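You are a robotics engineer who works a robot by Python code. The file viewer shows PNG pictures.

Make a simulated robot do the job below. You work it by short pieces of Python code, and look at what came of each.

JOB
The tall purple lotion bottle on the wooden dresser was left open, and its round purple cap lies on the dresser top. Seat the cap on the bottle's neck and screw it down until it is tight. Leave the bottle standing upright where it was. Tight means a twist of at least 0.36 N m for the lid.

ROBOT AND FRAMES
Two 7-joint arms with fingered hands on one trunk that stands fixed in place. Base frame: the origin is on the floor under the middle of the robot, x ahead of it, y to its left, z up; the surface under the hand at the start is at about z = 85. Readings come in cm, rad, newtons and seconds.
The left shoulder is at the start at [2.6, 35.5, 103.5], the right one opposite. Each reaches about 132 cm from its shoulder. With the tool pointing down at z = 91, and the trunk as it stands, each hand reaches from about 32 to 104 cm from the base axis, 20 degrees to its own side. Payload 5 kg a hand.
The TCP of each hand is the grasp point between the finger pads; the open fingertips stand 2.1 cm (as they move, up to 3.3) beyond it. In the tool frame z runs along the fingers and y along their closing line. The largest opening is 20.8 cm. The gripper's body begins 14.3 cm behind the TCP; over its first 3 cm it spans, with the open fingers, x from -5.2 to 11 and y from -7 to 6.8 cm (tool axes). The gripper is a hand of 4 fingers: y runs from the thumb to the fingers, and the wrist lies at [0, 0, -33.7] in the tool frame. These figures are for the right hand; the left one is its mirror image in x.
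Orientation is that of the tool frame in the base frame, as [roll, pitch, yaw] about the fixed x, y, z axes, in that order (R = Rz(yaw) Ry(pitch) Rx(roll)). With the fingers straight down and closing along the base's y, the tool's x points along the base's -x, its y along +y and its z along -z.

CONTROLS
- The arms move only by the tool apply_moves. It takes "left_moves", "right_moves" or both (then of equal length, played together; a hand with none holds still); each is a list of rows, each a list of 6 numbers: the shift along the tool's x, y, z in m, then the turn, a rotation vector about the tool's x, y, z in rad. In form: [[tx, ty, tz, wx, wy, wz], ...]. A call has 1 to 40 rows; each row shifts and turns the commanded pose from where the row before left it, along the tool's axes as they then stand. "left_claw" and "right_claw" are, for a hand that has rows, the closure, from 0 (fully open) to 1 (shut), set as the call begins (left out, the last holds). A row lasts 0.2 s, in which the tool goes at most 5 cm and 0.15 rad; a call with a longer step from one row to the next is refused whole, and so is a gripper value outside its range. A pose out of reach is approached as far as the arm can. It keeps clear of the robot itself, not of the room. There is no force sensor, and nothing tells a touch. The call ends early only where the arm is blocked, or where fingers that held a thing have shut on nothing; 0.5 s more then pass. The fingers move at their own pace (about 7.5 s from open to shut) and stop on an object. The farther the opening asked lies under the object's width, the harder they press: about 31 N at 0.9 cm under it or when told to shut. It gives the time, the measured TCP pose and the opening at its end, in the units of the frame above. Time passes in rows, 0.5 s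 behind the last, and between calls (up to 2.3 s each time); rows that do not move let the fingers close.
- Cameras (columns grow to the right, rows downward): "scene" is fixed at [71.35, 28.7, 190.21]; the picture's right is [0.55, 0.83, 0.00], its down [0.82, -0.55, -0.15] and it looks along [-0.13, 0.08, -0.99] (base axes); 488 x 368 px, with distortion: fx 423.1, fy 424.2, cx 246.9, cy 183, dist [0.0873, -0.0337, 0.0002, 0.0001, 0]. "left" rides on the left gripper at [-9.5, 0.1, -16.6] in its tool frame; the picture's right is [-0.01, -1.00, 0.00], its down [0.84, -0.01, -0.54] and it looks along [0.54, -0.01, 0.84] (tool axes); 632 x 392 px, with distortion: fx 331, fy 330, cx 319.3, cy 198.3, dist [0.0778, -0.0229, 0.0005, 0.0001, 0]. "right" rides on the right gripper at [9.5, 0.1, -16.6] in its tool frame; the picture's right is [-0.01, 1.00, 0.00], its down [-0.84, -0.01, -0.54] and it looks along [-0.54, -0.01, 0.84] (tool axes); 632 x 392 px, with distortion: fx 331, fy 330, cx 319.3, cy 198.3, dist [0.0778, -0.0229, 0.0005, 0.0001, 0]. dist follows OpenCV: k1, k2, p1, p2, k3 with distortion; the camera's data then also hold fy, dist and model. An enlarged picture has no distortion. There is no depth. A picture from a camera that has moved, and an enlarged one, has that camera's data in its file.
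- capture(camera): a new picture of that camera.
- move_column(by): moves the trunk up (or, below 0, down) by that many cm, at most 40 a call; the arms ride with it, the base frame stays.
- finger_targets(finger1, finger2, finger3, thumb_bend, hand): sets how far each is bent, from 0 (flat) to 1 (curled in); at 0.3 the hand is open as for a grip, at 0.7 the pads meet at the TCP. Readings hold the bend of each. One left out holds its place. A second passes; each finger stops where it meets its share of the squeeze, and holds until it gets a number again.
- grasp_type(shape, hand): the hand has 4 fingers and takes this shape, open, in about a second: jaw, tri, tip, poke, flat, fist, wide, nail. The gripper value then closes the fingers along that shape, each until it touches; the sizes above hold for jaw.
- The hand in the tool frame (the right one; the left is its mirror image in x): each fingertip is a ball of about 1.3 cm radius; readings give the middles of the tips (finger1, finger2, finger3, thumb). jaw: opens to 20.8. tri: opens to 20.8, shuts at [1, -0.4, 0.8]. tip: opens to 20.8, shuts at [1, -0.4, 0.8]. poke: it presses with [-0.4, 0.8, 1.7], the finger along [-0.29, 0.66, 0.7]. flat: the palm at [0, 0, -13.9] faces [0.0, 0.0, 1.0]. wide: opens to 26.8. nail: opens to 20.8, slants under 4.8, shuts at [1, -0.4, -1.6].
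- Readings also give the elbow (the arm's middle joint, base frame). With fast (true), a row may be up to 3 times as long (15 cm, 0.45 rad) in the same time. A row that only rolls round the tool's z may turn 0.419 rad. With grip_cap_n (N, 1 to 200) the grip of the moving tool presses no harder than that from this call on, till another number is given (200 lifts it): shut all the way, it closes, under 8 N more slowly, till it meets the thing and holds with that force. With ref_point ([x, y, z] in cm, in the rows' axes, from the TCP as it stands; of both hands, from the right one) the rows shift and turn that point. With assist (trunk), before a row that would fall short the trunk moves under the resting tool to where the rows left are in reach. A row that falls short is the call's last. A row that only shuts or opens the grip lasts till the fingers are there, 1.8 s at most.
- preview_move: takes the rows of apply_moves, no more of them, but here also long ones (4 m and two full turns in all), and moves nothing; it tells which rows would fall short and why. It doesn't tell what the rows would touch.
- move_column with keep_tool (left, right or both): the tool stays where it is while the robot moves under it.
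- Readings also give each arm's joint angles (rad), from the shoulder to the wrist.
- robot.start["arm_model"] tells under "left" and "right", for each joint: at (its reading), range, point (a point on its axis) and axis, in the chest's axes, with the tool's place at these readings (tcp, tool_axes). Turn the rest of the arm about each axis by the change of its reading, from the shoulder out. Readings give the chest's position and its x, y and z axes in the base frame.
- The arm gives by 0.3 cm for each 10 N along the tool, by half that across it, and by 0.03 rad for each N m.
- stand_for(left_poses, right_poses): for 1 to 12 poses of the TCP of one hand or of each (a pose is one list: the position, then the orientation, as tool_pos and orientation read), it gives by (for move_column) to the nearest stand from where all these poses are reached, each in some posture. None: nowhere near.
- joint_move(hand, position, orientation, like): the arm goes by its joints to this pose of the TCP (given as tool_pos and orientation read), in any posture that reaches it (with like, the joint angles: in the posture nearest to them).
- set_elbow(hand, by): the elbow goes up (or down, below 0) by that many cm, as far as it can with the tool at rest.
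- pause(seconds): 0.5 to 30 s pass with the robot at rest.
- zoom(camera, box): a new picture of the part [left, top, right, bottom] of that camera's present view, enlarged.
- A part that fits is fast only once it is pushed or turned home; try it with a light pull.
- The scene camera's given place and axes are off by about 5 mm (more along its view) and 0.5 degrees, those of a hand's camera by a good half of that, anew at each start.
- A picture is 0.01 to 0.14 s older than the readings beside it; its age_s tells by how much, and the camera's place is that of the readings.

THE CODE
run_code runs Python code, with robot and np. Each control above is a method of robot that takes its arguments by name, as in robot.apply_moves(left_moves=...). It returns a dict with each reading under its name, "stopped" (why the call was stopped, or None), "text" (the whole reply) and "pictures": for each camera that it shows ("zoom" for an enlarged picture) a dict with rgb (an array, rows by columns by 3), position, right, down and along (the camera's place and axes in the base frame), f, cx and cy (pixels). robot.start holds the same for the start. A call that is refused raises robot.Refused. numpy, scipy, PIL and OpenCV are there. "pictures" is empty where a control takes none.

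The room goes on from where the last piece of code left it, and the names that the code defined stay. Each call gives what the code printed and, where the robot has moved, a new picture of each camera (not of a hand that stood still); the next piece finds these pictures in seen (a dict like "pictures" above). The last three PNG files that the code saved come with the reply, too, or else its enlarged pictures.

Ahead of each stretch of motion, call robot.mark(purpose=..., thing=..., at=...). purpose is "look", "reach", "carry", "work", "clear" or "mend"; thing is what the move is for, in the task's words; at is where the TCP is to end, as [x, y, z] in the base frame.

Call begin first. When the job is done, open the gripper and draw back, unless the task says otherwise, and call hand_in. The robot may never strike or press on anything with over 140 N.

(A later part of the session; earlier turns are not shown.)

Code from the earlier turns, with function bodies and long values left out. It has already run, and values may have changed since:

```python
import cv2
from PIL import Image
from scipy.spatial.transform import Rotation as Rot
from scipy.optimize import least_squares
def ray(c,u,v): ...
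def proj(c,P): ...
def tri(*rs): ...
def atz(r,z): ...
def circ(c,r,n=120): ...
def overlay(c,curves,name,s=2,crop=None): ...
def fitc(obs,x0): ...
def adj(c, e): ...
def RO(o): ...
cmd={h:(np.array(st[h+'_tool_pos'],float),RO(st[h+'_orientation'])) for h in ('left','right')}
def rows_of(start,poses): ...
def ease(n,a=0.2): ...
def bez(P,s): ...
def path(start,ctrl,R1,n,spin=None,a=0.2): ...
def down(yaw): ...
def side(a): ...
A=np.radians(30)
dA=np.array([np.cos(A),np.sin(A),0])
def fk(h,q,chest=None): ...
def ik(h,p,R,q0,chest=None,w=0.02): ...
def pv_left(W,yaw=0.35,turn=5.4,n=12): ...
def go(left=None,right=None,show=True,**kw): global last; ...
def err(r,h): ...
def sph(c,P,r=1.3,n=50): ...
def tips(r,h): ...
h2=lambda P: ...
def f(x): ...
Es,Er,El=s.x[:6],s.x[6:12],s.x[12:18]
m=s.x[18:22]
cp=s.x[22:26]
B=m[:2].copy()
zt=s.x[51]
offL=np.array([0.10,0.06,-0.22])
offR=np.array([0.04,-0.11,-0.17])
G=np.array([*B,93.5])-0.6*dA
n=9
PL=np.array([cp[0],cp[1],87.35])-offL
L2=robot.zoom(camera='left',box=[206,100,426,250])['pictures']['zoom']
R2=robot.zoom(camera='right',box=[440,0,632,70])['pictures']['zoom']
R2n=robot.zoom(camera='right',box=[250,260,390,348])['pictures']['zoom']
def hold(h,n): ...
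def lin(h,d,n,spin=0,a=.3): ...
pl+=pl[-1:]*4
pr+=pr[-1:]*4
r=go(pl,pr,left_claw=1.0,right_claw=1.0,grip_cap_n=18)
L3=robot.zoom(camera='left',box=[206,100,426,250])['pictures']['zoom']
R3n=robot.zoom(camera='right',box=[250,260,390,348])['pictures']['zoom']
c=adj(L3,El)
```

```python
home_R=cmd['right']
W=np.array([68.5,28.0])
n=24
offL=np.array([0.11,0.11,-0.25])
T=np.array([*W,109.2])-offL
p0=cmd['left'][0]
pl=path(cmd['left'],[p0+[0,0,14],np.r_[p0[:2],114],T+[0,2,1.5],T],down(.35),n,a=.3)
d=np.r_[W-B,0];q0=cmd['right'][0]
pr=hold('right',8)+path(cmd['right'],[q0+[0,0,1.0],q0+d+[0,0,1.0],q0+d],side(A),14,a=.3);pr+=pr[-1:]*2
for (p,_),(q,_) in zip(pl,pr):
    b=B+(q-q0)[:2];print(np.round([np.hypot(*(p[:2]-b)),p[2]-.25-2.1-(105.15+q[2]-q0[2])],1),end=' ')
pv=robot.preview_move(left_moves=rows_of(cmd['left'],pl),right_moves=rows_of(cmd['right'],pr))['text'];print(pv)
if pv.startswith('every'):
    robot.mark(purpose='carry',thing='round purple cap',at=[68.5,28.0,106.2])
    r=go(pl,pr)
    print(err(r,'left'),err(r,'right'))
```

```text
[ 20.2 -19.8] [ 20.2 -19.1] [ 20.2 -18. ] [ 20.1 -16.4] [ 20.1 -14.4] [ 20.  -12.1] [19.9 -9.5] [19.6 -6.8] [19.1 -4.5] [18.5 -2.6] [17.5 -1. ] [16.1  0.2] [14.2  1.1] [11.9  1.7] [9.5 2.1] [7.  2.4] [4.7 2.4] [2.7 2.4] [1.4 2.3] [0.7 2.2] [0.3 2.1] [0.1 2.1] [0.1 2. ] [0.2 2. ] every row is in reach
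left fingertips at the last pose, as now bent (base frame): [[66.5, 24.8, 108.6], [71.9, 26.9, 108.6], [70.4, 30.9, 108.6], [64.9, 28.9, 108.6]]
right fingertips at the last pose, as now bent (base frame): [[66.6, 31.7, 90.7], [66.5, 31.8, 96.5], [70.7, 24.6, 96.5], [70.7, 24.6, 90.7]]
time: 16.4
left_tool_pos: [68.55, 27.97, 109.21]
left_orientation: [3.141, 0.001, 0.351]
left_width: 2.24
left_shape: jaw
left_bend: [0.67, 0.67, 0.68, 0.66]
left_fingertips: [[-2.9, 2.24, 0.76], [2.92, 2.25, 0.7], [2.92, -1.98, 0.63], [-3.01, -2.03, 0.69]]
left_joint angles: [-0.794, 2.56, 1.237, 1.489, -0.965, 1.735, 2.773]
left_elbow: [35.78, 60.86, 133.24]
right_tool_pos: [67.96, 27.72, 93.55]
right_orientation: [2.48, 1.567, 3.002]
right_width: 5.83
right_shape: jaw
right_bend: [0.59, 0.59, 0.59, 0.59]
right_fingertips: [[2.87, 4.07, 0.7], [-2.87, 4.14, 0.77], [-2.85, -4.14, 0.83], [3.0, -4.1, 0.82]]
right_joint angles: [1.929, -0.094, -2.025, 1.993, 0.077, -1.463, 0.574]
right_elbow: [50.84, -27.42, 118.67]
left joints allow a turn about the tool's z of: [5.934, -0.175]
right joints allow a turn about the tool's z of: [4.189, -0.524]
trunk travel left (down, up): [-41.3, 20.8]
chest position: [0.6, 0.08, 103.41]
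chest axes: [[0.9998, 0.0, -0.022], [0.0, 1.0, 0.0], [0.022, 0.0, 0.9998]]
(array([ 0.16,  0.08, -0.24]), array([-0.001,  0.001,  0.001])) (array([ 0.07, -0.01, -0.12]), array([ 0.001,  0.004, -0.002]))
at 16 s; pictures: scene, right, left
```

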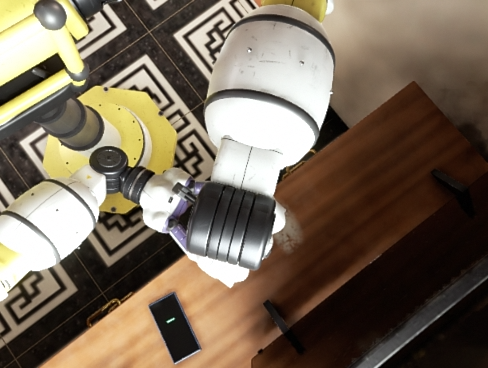

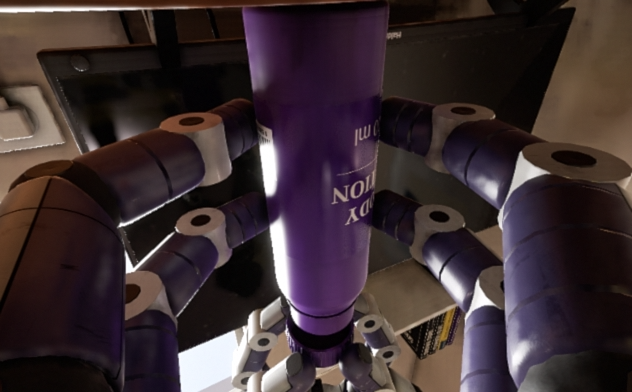

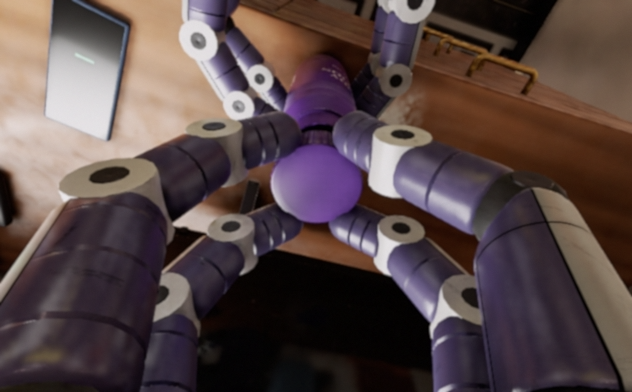

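```python
r4=r
L4=robot.zoom(camera='left',box=[206,85,426,235])['pictures']['zoom']
R4=robot.zoom(camera='right',box=[245,285,395,380])['pictures']['zoom']
def gam(c,g=0.65):
    d=dict(c);d['rgb']=(255*(c['rgb']/255.)**g).astype(np.uint8);return d
pc=np.array(r['left_tool_pos'])
cur=[circ(pc-[0,0,.4],2.664,60),circ(pc-[0,0,2.13],2.72,60),circ([*W,105.15],2.38,60),circ([*W,103.05],2.65,60)]
overlay(gam(adj(L4,El)),cur,'a.png')
overlay(gam(adj(R4,Er)),cur,'b.png')
```

```text
at 16 s; pictures: a.png, b.png
```

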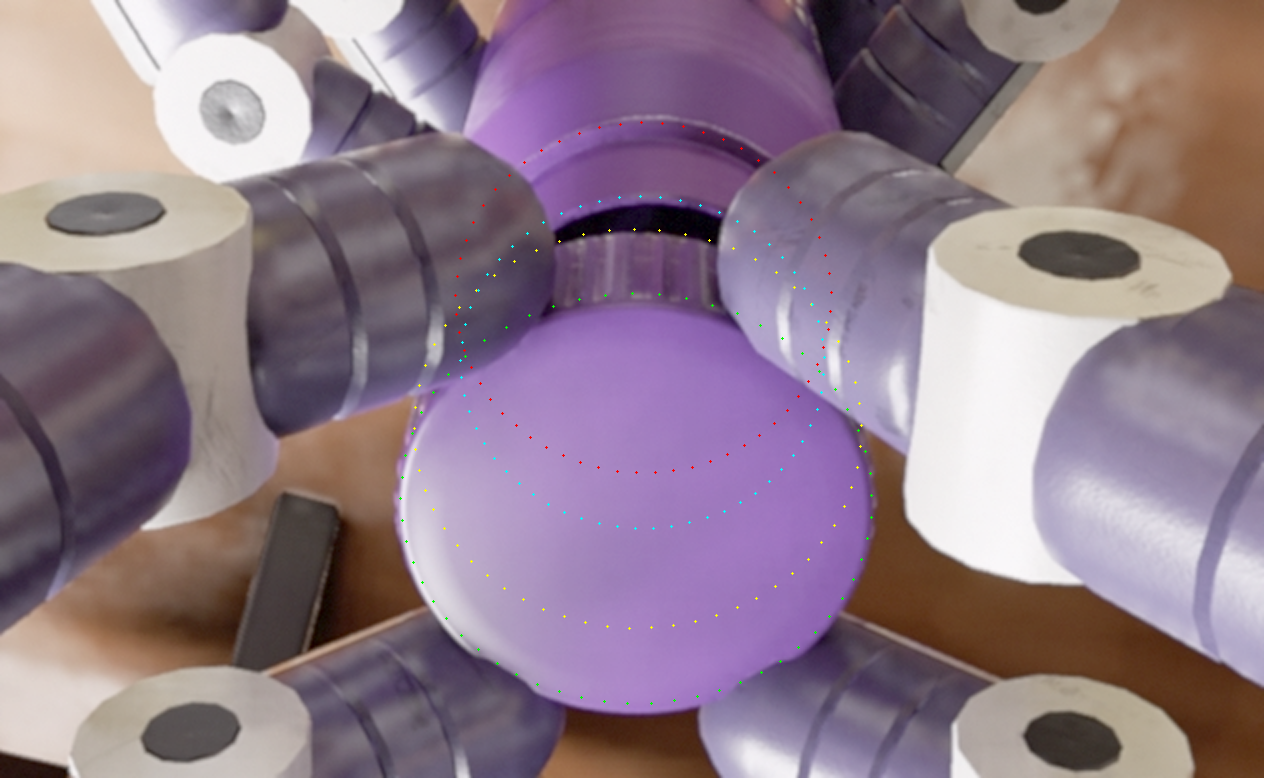

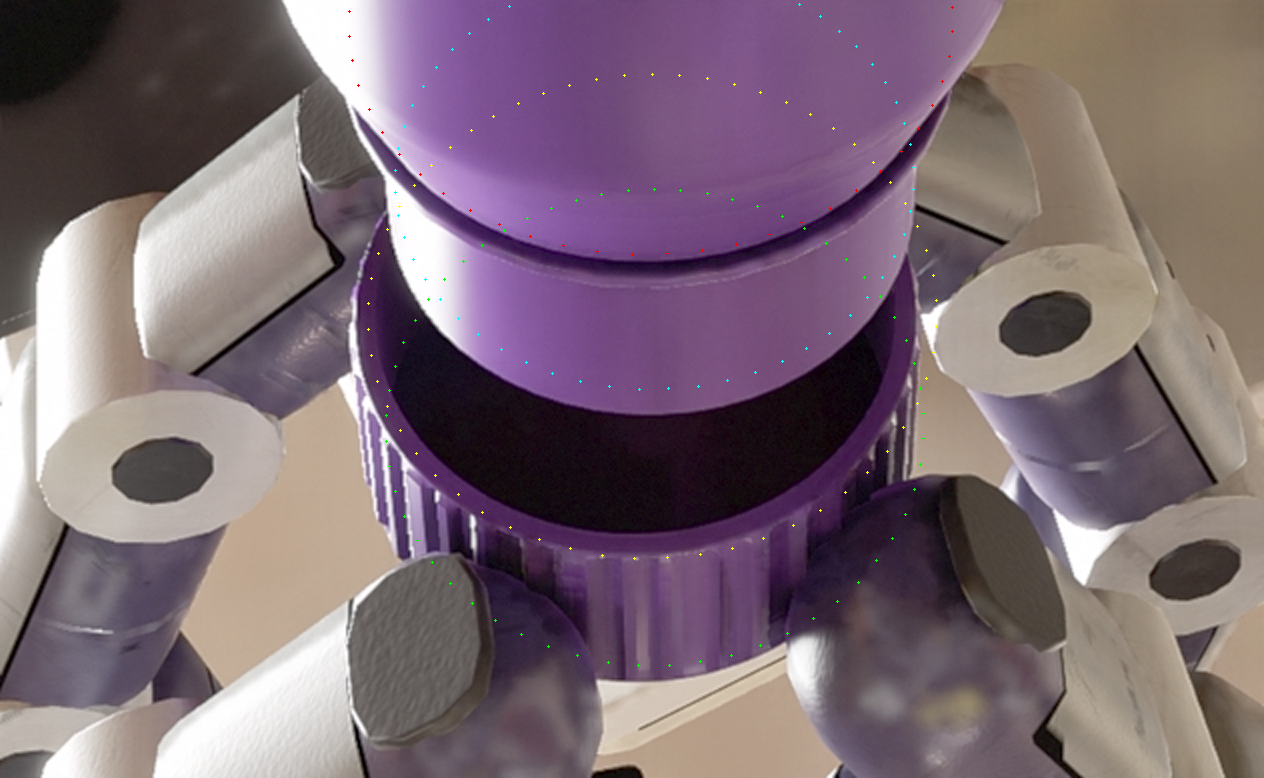

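```python
cR=adj(R4,Er);cL=adj(L4,El)
g=R4['rgb'].astype(float).max(2)
def colE(u):
    col=g[:,u];v0=int(np.argmin(col[150:275]))+150
    lo=v0
    while col[lo]<60:lo-=1
    hi=v0
    while col[hi]<28:hi+=1
    return lo+.5,hi-.5
us=list(range(215,430,15));E=[colE(u) for u in us];print(E)
mR=[(u,e[0]) for u,e in zip(us,E)]+h2([(388,195),(915,190)])
cR_in=[(u,e[1]) for u,e in zip(us,E)]
mL=h2([(645,197),(560,216),(720,211)])
print('mouth',fitc([(cR,mR),(cL,mL)],[68.5,28,105.1,2.38]))
print('capbot',fitc([(cR,h2([(351,330),(920,325),(635,556),(420,460),(850,462)])),(cL,h2([(638,235),(570,243),(705,242)]))],[68.5,28,107.1,2.7]))
print('captop',fitc([(cR,h2([(640,680),(760,652)])),(cL,h2([(640,303),(640,714),(399,500),(872,500),(425,608),(846,610)]))],[68.5,28,108.8,2.7]))
def fitz(c,pp,z):
    P=np.array([atz(ray(c,*uv),z)[:2] for uv in pp])
    s=least_squares(lambda x:np.hypot(*(P-x[:2]).T)-x[2],[68.5,28,2.5],loss='soft_l1',f_scale=.02);return s.x,s.fun.round(2)
print('capin',fitz(cR,cR_in+h2([(377,330),(895,320)]),107.1))
print('collarL',fitz(cL,h2([(650,115),(520,160),(772,160),(580,128),(720,129)]),103.2))
print('collar',fitc([(cR,h2([(650,288),(352,110),(950,95),(450,226),(850,230)])),(cL,h2([(650,115),(520,160),(772,160),(580,128),(720,129)]))],[68.5,28,103.1,2.7]))
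```

```text
[(160.5, 225.5), (175.5, 238.5), (185.5, 248.5), (193.5, 255.5), (199.5, 260.5), (202.5, 264.5), (205.5, 266.5), (206.5, 266.5), (205.5, 265.5), (204.5, 262.5), (201.5, 258.5), (196.5, 252.5), (189.5, 243.5), (180.5, 233.5), (168.5, 217.5)]
mouth (array([ 68.502,  27.964, 105.383,   2.438]), array([ 0.01,  0.02,  0.01,  0.01,  0.01, -0.01, -0.  , -0.  , -0.01, -0.  ,  0.  , -0.  , -0.01, -0.01, -0.  , -0.01, -0.  ,  0.  , -0.04,  0.04]))
capbot (array([ 68.66 ,  27.877, 107.045,   2.718]), array([ 0.03, -0.01,  0.05, -0.04, -0.03, -0.01, -0.04,  0.05]))
captop (array([ 68.578,  27.972, 109.025,   2.669]), array([ 0.04, -0.04,  0.  , -0.02, -0.02, -0.01,  0.02,  0.03]))
capin (array([68.636, 27.846,  2.485]), array([ 0.01, -0.  ,  0.  , -0.  , -0.01,  0.  ,  0.01, -0.  ,  0.  , -0.01, -0.  ,  0.  , -0.01,  0.01,  0.  , -0.  , -0.  ]))
collarL (array([68.367, 28.007,  2.665]), array([ 0.01,  0.01, -0.  , -0.02,  0.  ]))
collar (array([ 68.401,  27.968, 103.258,   2.696]), array([ 0.02,  0.03, -0.04, -0.02,  0.  ,  0.01, -0.03,  0.02, -0.03,  0.02]))
at 16 s; pictures: none, as the robot has not moved
```

```python
r=go(lin('left',[-0.14,0.10,-1.45],4))
print(err(r,'left'),err(r,'right'))
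def look(name='b.png',cur=[]):
    c=robot.zoom(camera='right',box=[245,285,395,380])['pictures']['zoom'];c=adj(c,Er);overlay(gam(c),cur,name);return c
R5=look()
L5=adj(robot.zoom(camera='left',box=[266,105,370,170])['pictures']['zoom'],El);overlay(gam(L5),[],'a.png')
```

```text
time: 17.7
left_tool_pos: [68.37, 28.18, 107.82]
left_orientation: [3.138, -0.002, 0.351]
left_width: 2.34
left_shape: jaw
left_bend: [0.67, 0.67, 0.67, 0.66]
left_fingertips: [[-2.9, 2.24, 0.76], [2.92, 2.25, 0.7], [2.93, -2.1, 0.71], [-3.04, -2.06, 0.72]]
left_joint angles: [-0.796, 2.548, 1.223, 1.518, -0.97, 1.71, 2.779]
left_elbow: [35.49, 61.18, 132.82]
right_tool_pos: [67.95, 27.72, 93.57]
right_orientation: [2.462, 1.565, 2.984]
right_width: 5.83
right_shape: jaw
right_bend: [0.59, 0.59, 0.59, 0.59]
right_fingertips: [[2.87, 4.07, 0.7], [-2.87, 4.14, 0.77], [-2.85, -4.14, 0.83], [3.0, -4.1, 0.82]]
right_joint angles: [1.929, -0.094, -2.025, 1.993, 0.077, -1.463, 0.574]
right_elbow: [50.84, -27.42, 118.67]
left joints allow a turn about the tool's z of: [5.934, -0.175]
trunk travel left (down, up): [-41.3, 20.8]
chest position: [0.59, 0.09, 103.41]
chest axes: [[0.9998, 0.0, -0.0219], [0.0, 1.0, -0.0001], [0.0219, 0.0001, 0.9998]]
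(array([ 0.12,  0.19, -0.18]), array([-0.003, -0.003,  0.001])) (array([ 0.06, -0.01, -0.1 ]), array([ 0.001,  0.006, -0.002]))
at 18 s; pictures: scene, left, b.png, a.png
```

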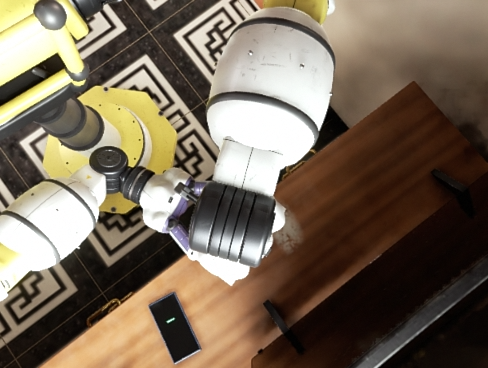

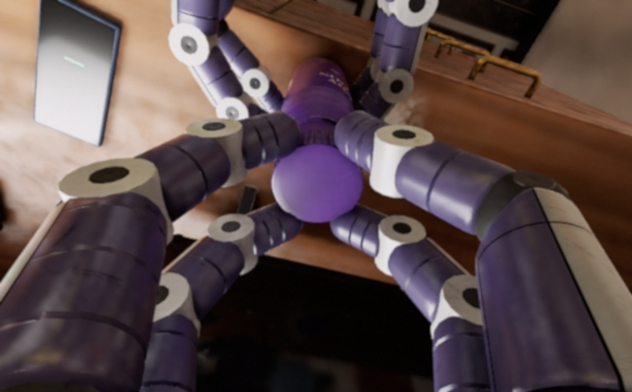

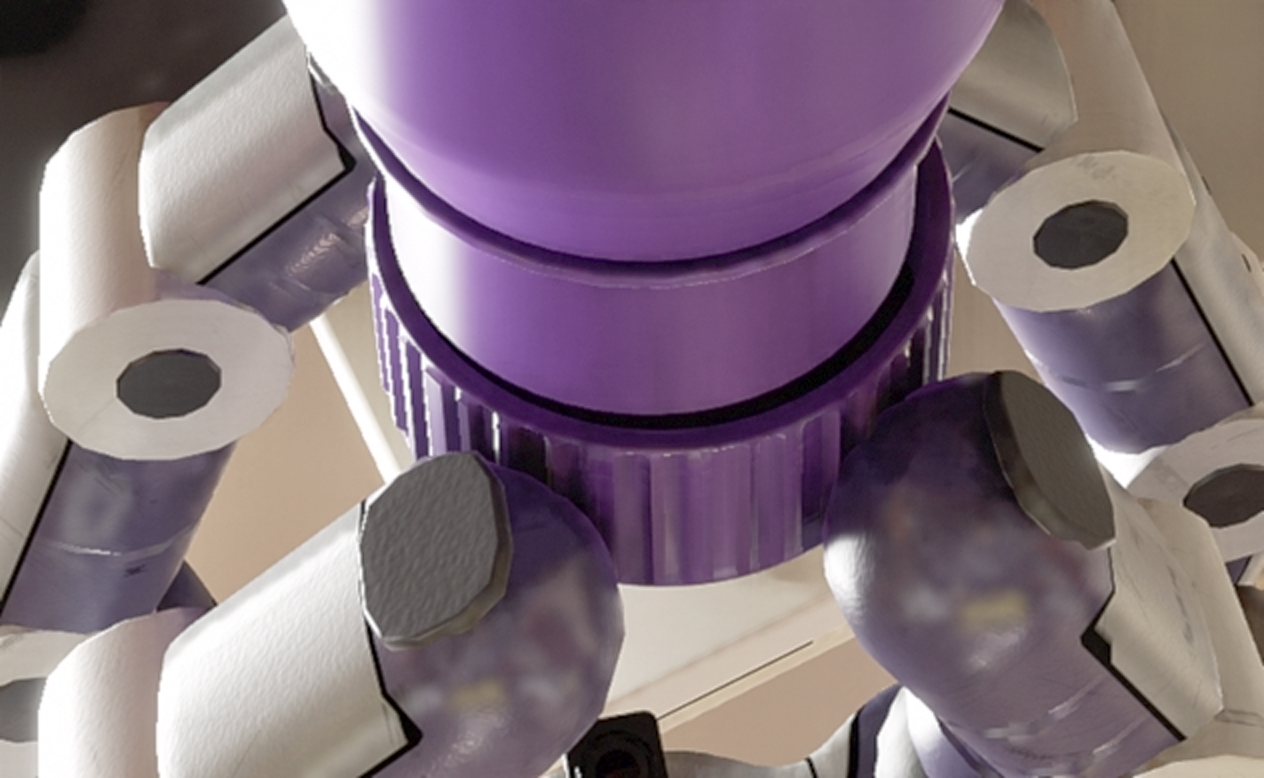

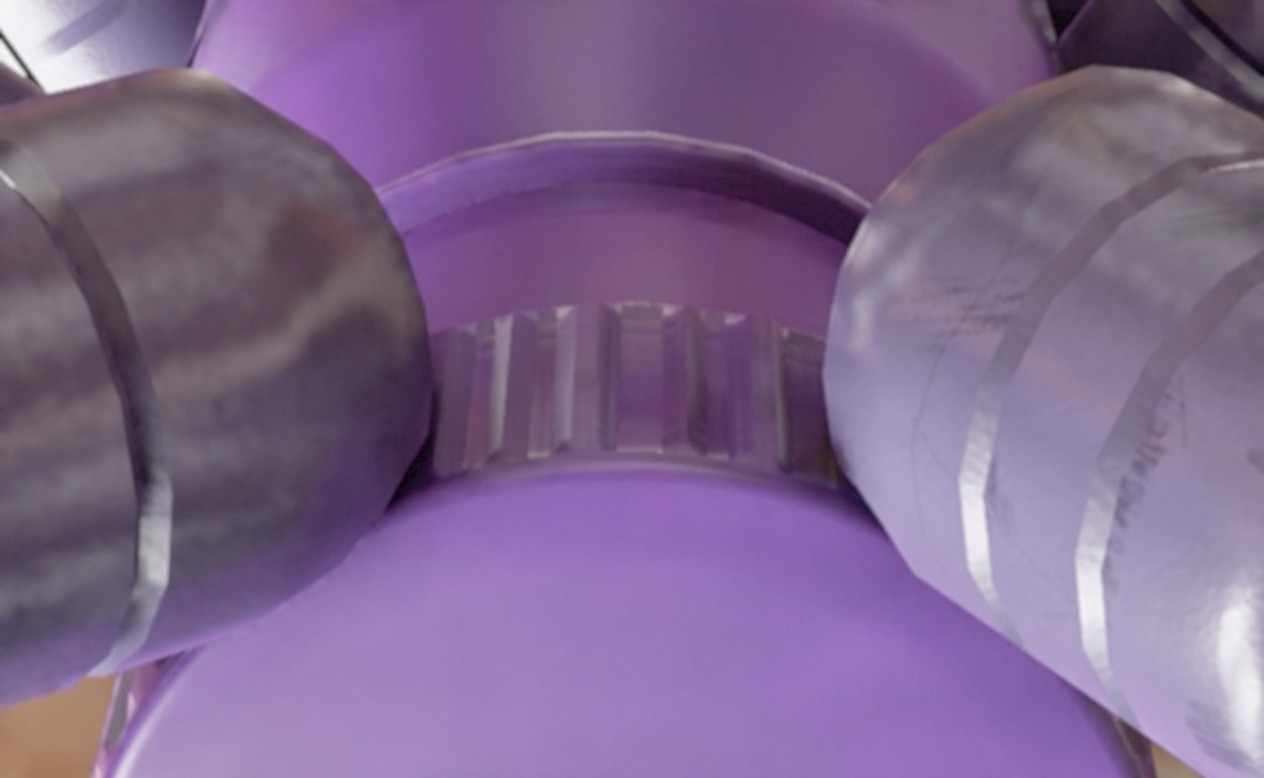

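```python
print('capbot',fitc([(R5,h2([(368,225),(957,215),(660,452),(450,370),(870,368)])),(L5,h2([(640,302),(500,318),(780,322)]))],[68.5,28,105.6,2.7]))
print('collar',fitc([(R5,h2([(650,288),(352,110),(950,95),(450,226),(850,230)])),(L5,h2([(620,130),(380,187),(868,203),(470,150),(750,148)]))],[68.5,28,103.1,2.7]))
for z in (105.4,105.55,105.7):print(fitz(R5,h2([(660,431),(935,215),(550,411),(780,406),(880,338),(450,351)]),z))
```

```text
capbot (array([ 68.515,  28.084, 105.56 ,   2.725]), array([ 0.01,  0.01,  0.05, -0.02, -0.05,  0.  , -0.03,  0.03]))
collar (array([ 68.417,  27.971, 103.303,   2.701]), array([ 0.02,  0.03, -0.04, -0.02,  0.  ,  0.01, -0.04,  0.03, -0.02,  0.03]))
(array([68.398, 27.994,  2.53 ]), array([ 0.01,  0.  , -0.  , -0.  , -0.  , -0.  ]))
(array([68.504, 28.055,  2.548]), array([ 0.01,  0.  , -0.  , -0.  , -0.  , -0.  ]))
(array([68.611, 28.115,  2.566]), array([ 0.01,  0.  , -0.  , -0.  , -0.  , -0.  ]))
at 18 s; pictures: none, as the robot has not moved
```

```python
p,R=cmd['left']
pl=[(p+[-0.02,-0.07,-dz],R) for dz in (0.08,0.25,0.5,0.8,1.05,1.25)]
r=go(pl)
print(err(r,'left'),err(r,'right'))
R6=look()
```

```text
time: 19.4
left_tool_pos: [68.24, 28.06, 106.66]
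left_orientation: [3.138, -0.002, 0.351]
left_width: 2.34
left_shape: jaw
left_bend: [0.67, 0.67, 0.67, 0.66]
left_fingertips: [[-2.9, 2.24, 0.76], [2.92, 2.25, 0.7], [2.93, -2.1, 0.71], [-3.04, -2.06, 0.72]]
left_joint angles: [-0.81, 2.539, 1.227, 1.539, -0.981, 1.698, 2.791]
left_elbow: [35.89, 61.45, 132.21]
right_tool_pos: [67.94, 27.71, 93.57]
right_orientation: [2.531, 1.565, 3.053]
right_width: 5.83
right_shape: jaw
right_bend: [0.59, 0.59, 0.59, 0.59]
right_fingertips: [[2.87, 4.07, 0.7], [-2.87, 4.14, 0.77], [-2.85, -4.14, 0.83], [3.0, -4.1, 0.82]]
right_joint angles: [1.929, -0.094, -2.025, 1.993, 0.077, -1.463, 0.572]
right_elbow: [50.84, -27.42, 118.67]
left joints allow a turn about the tool's z of: [5.934, -0.175]
trunk travel left (down, up): [-41.3, 20.8]
chest position: [0.58, 0.08, 103.42]
chest axes: [[0.9998, 0.0, -0.0217], [0.0, 1.0, 0.0], [0.0217, 0.0, 0.9998]]
(array([ 0.01,  0.14, -0.09]), array([-0.003, -0.003,  0.001])) (array([ 0.05, -0.02, -0.1 ]), array([ 0.001,  0.006, -0.002]))
at 19 s; pictures: scene, right, left, b.png
```

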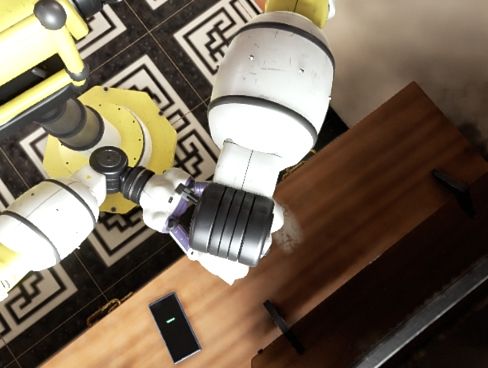

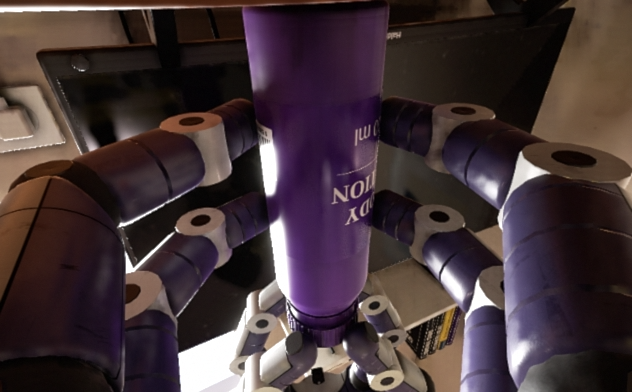

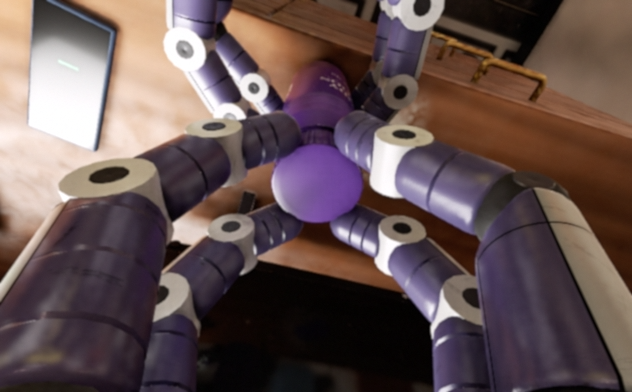

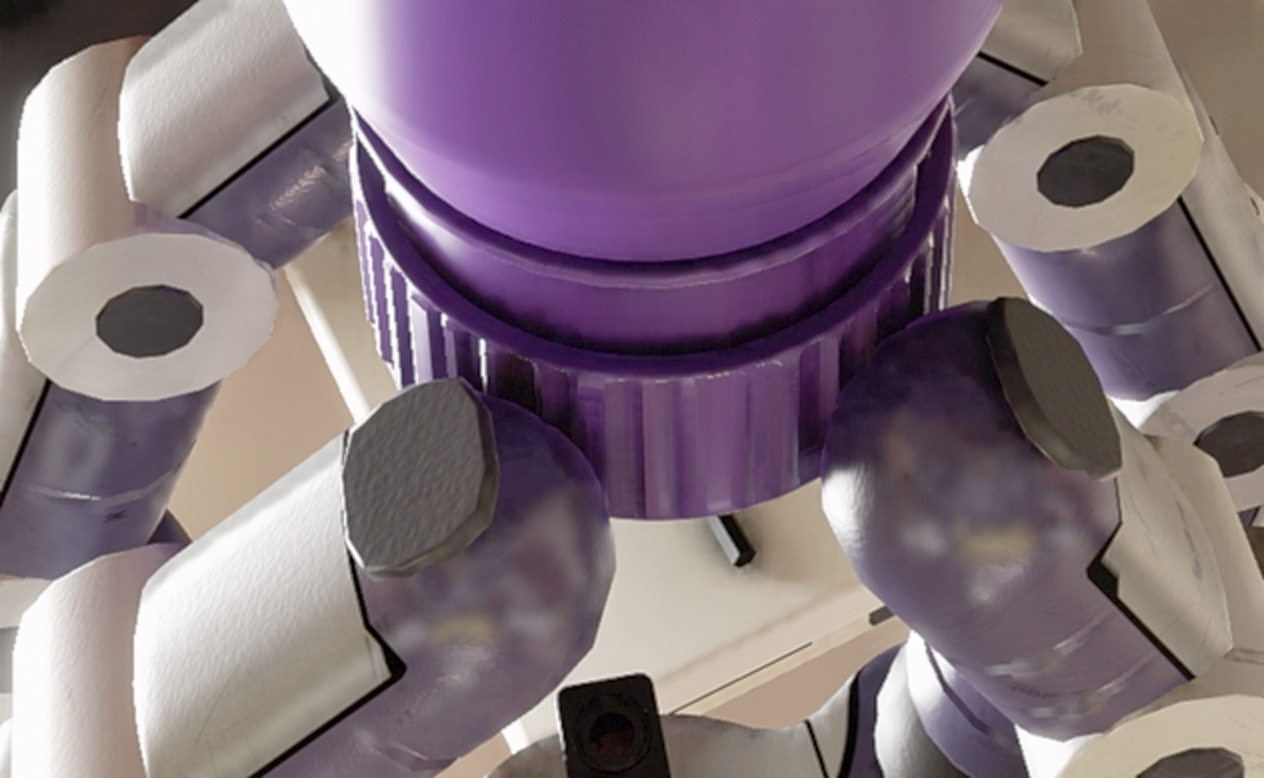

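```python
robot.mark(purpose='work',thing='round purple cap',at=[68.3,28.0,106.2])
def brief(r):
    print('t',r['time'],'L',r['left_tool_pos'],r['left_orientation'],r['left_width'],'err',*err(r,'left'))
    print('   R',r['right_width'],'err',*err(r,'right'),'| tips',r['left_fingertips'],r.get("left joints allow a turn about the tool's z of"))
p,R=cmd['left']
S_=ease(9,.25)
pl=[(p+[0.02,-0.02,-0.15*min(1,(i+1)/2)-0.1*s],Rot.from_rotvec([0,0,-1.8*s])*R) for i,s in enumerate(S_)]
r=go(pl,show=False);brief(r)
R7=look()
```

```text
t 21.9 L [68.38, 28.05, 106.44] [-3.14, -0.001, -1.443] 2.22 err [ 0.13  0.15 -0.06] [-0.001 -0.002  0.007]
   R 5.83 err [ 0.06 -0.02 -0.11] [ 0.     0.004 -0.003] | tips [[-2.9, 2.24, 0.76], [2.92, 2.25, 0.7], [2.91, -2.04, 0.77], [-3.04, -2.06, 0.72]] [4.014, -1.92]
at 22 s; pictures: scene, right, left, b.png
```

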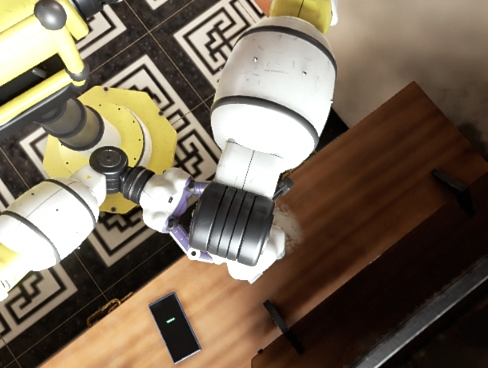

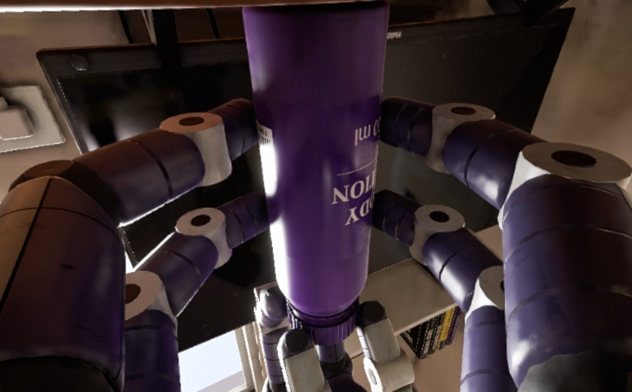

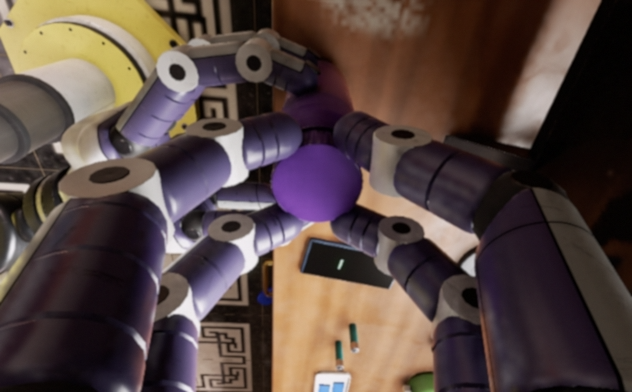

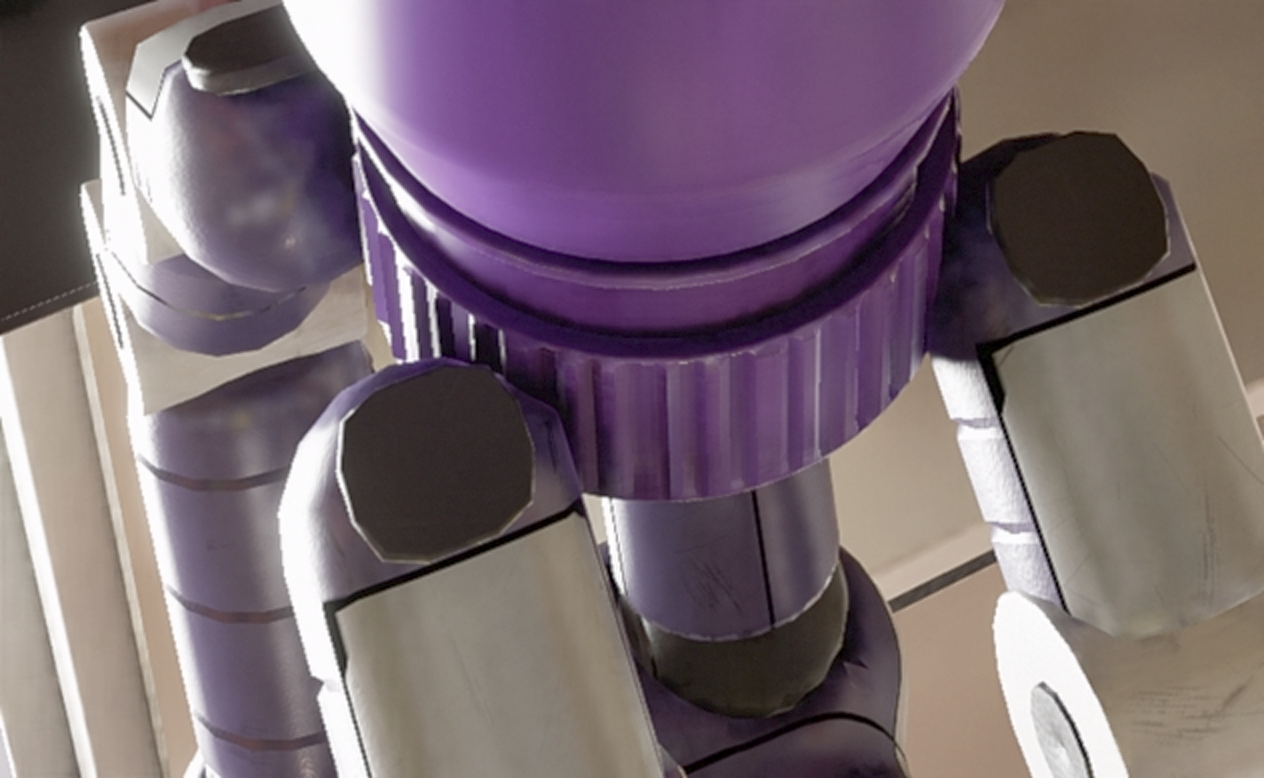

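```python
r=go(lin('left',[-0.02,-0.03,-0.17],10,spin=-2.2,a=.25),show=False);brief(r)
R8=look()
```

```text
t 24.4 L [68.35, 28.0, 106.24] [-3.141, 0.003, 2.632] 2.16 err [ 0.12  0.13 -0.09] [-0.002 -0.002 -0.001]
   R 5.83 err [ 0.09  0.02 -0.1 ] [-0.002  0.007 -0.002] | tips [[-2.9, 2.24, 0.76], [2.92, 2.25, 0.7], [2.91, -2.04, 0.77], [-3.04, -2.06, 0.72]] [1.92, -4.189]
at 24 s; pictures: scene, right, left, b.png
```

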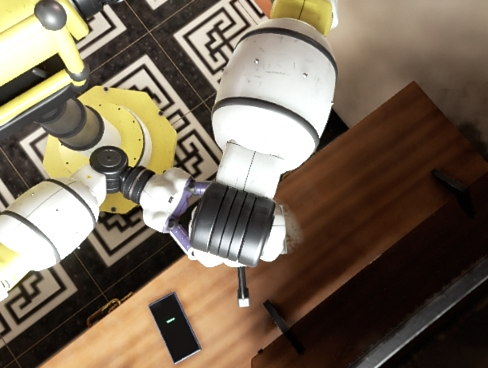

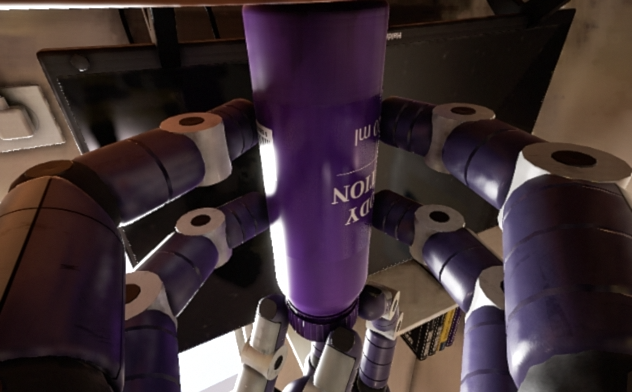

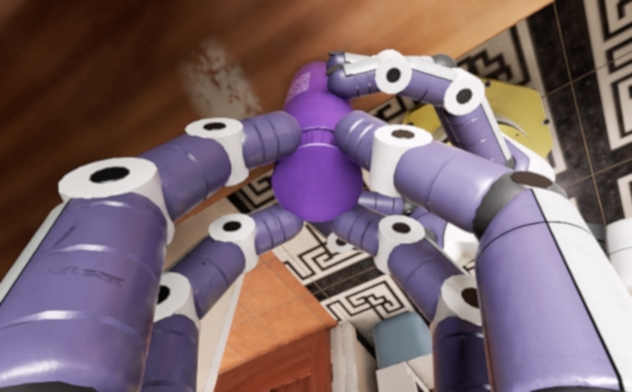

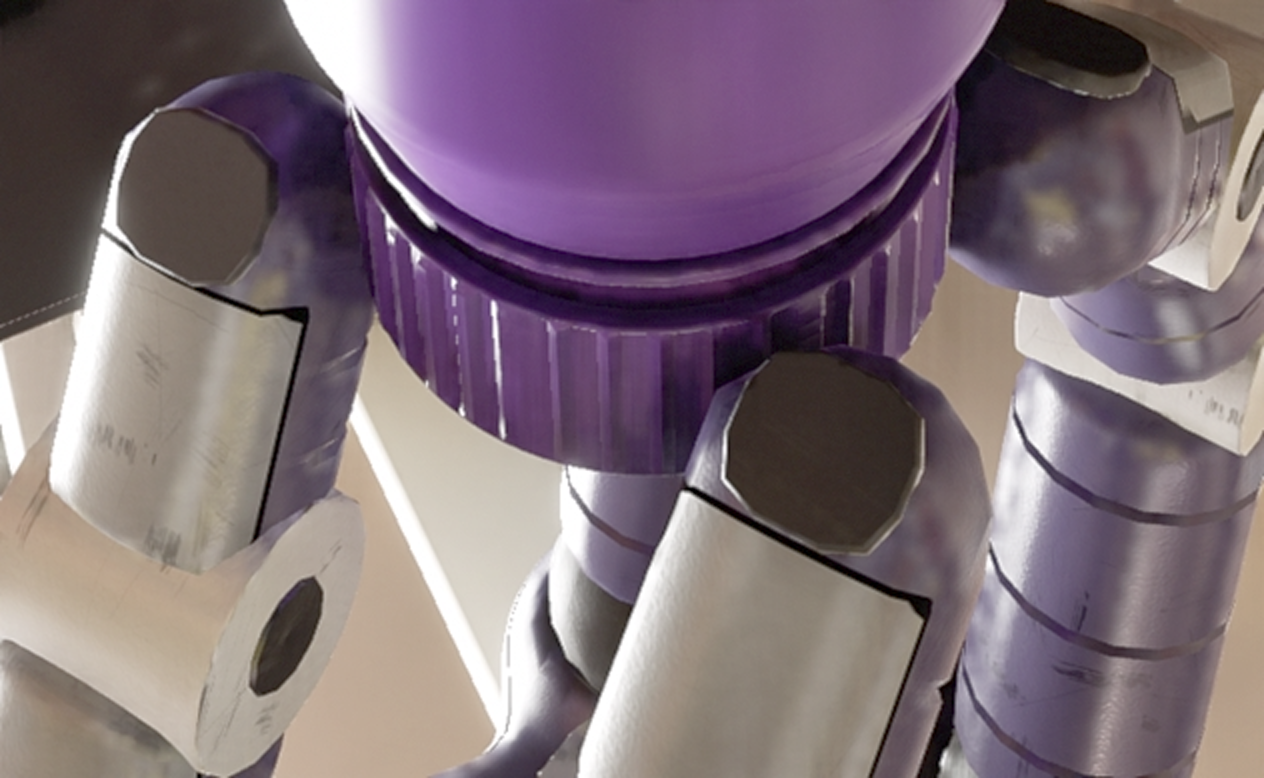

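```python
hist=[]
def snap():
    a=robot.zoom(camera='left',box=[266,105,370,170])['pictures']['zoom']
    b=robot.zoom(camera='right',box=[220,110,420,235])['pictures']['zoom']
    c=robot.zoom(camera='right',box=[245,285,395,380])['pictures']['zoom']
    hist.append((a,b,c))
    im=np.vstack([np.hstack([cv2.resize(gam(x)['rgb'],(632,389)) for x in t]) for t in hist[-3:]])
    Image.fromarray(im).save('h.png')
snap()
r=go(lin('left',[0,0,-0.07],5,spin=-0.8),show=False);brief(r)
snap()
```

```text
t 25.9 L [68.34, 28.02, 106.2] [-3.139, 0.002, 1.837] 2.16 err [ 0.11  0.15 -0.06] [-0.003  0.002  0.004]
   R 5.83 err [ 0.08  0.03 -0.08] [-0.001  0.006 -0.001] | tips [[-2.9, 2.24, 0.76], [2.92, 2.25, 0.7], [2.91, -2.04, 0.77], [-3.04, -2.06, 0.72]] [1.047, -5.061]
at 26 s; pictures: scene, right, left, h.png
```

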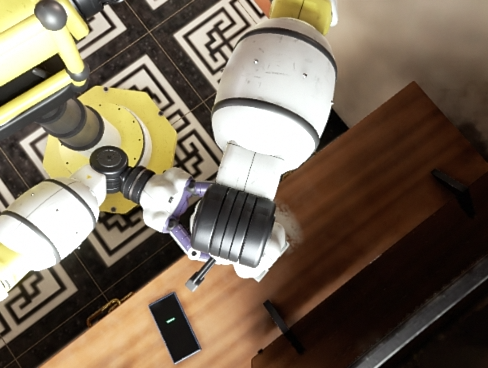

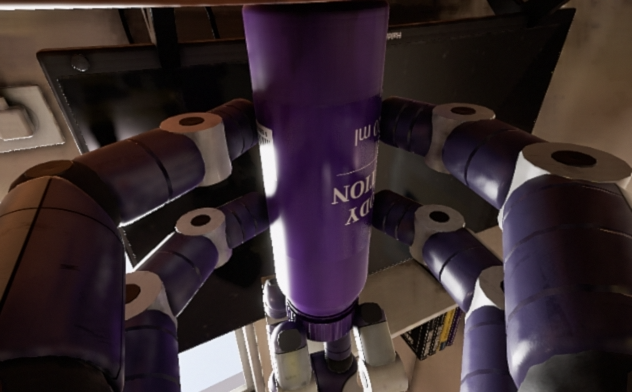

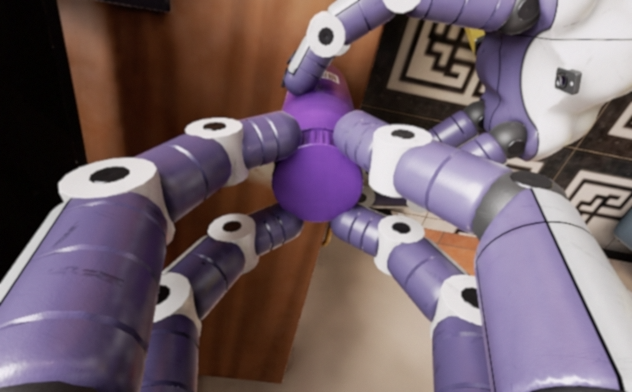

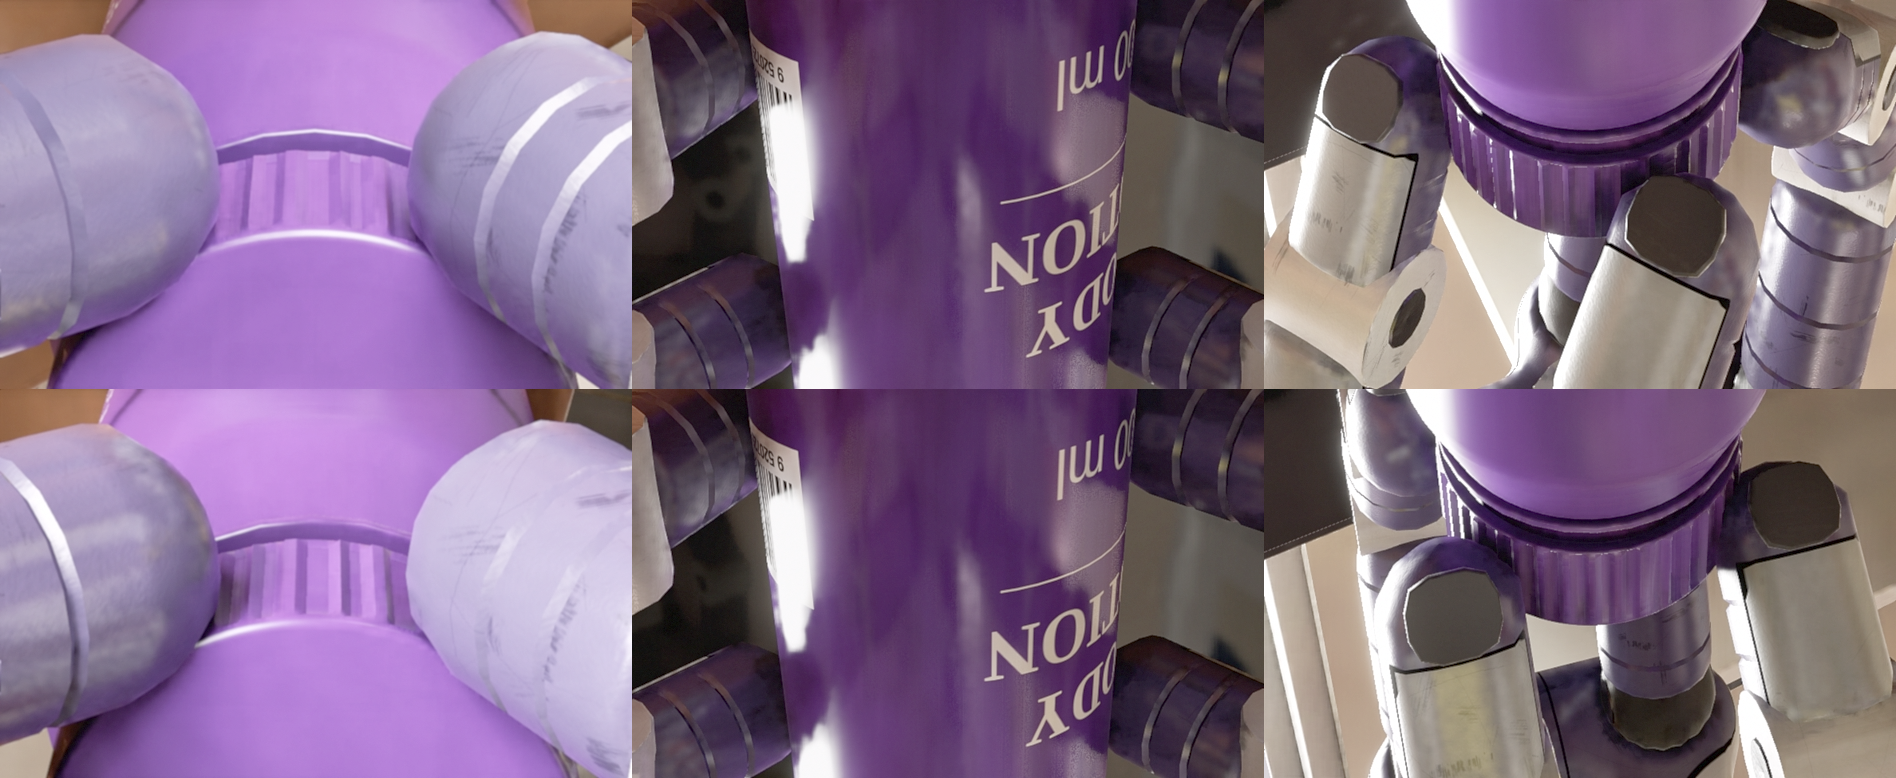

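```python
r=go(lin('left',[0,0,-0.03],4,spin=-0.55),show=False);brief(r)
snap()
if err(r,'left')[1][2]<0.012:
    r=go(lin('left',[0,0,-0.03],4,spin=-0.42),show=False);brief(r)
    snap()
print(r['left_joint angles'])
```

```text
t 27.2 L [68.28, 27.9, 106.04] [-3.139, -0.001, 1.285] 2.16 err [ 0.05  0.03 -0.19] [0.002 0.002 0.002]
   R 5.83 err [-0.07 -0.09  0.11] [ 0.001  0.004 -0.003] | tips [[-2.9, 2.24, 0.76], [2.86, 2.13, 0.7], [2.91, -2.04, 0.77], [-3.04, -2.06, 0.72]] [0.524, -5.585]
t 28.5 L [68.29, 28.06, 106.0] [3.14, -0.001, 0.868] 2.25 err [ 0.06  0.19 -0.2 ] [-0.    -0.002  0.005]
   R 5.83 err [-0.06 -0.09  0.08] [ 0.002  0.004 -0.003] | tips [[-2.9, 2.24, 0.76], [2.9, 2.16, 0.66], [2.91, -2.04, 0.77], [-3.04, -2.06, 0.72]] [0.175, -5.934]
[-0.894, 2.519, 1.349, 1.546, -1.051, 1.754, -2.932]
at 28 s; pictures: scene, right, left, h.png
```

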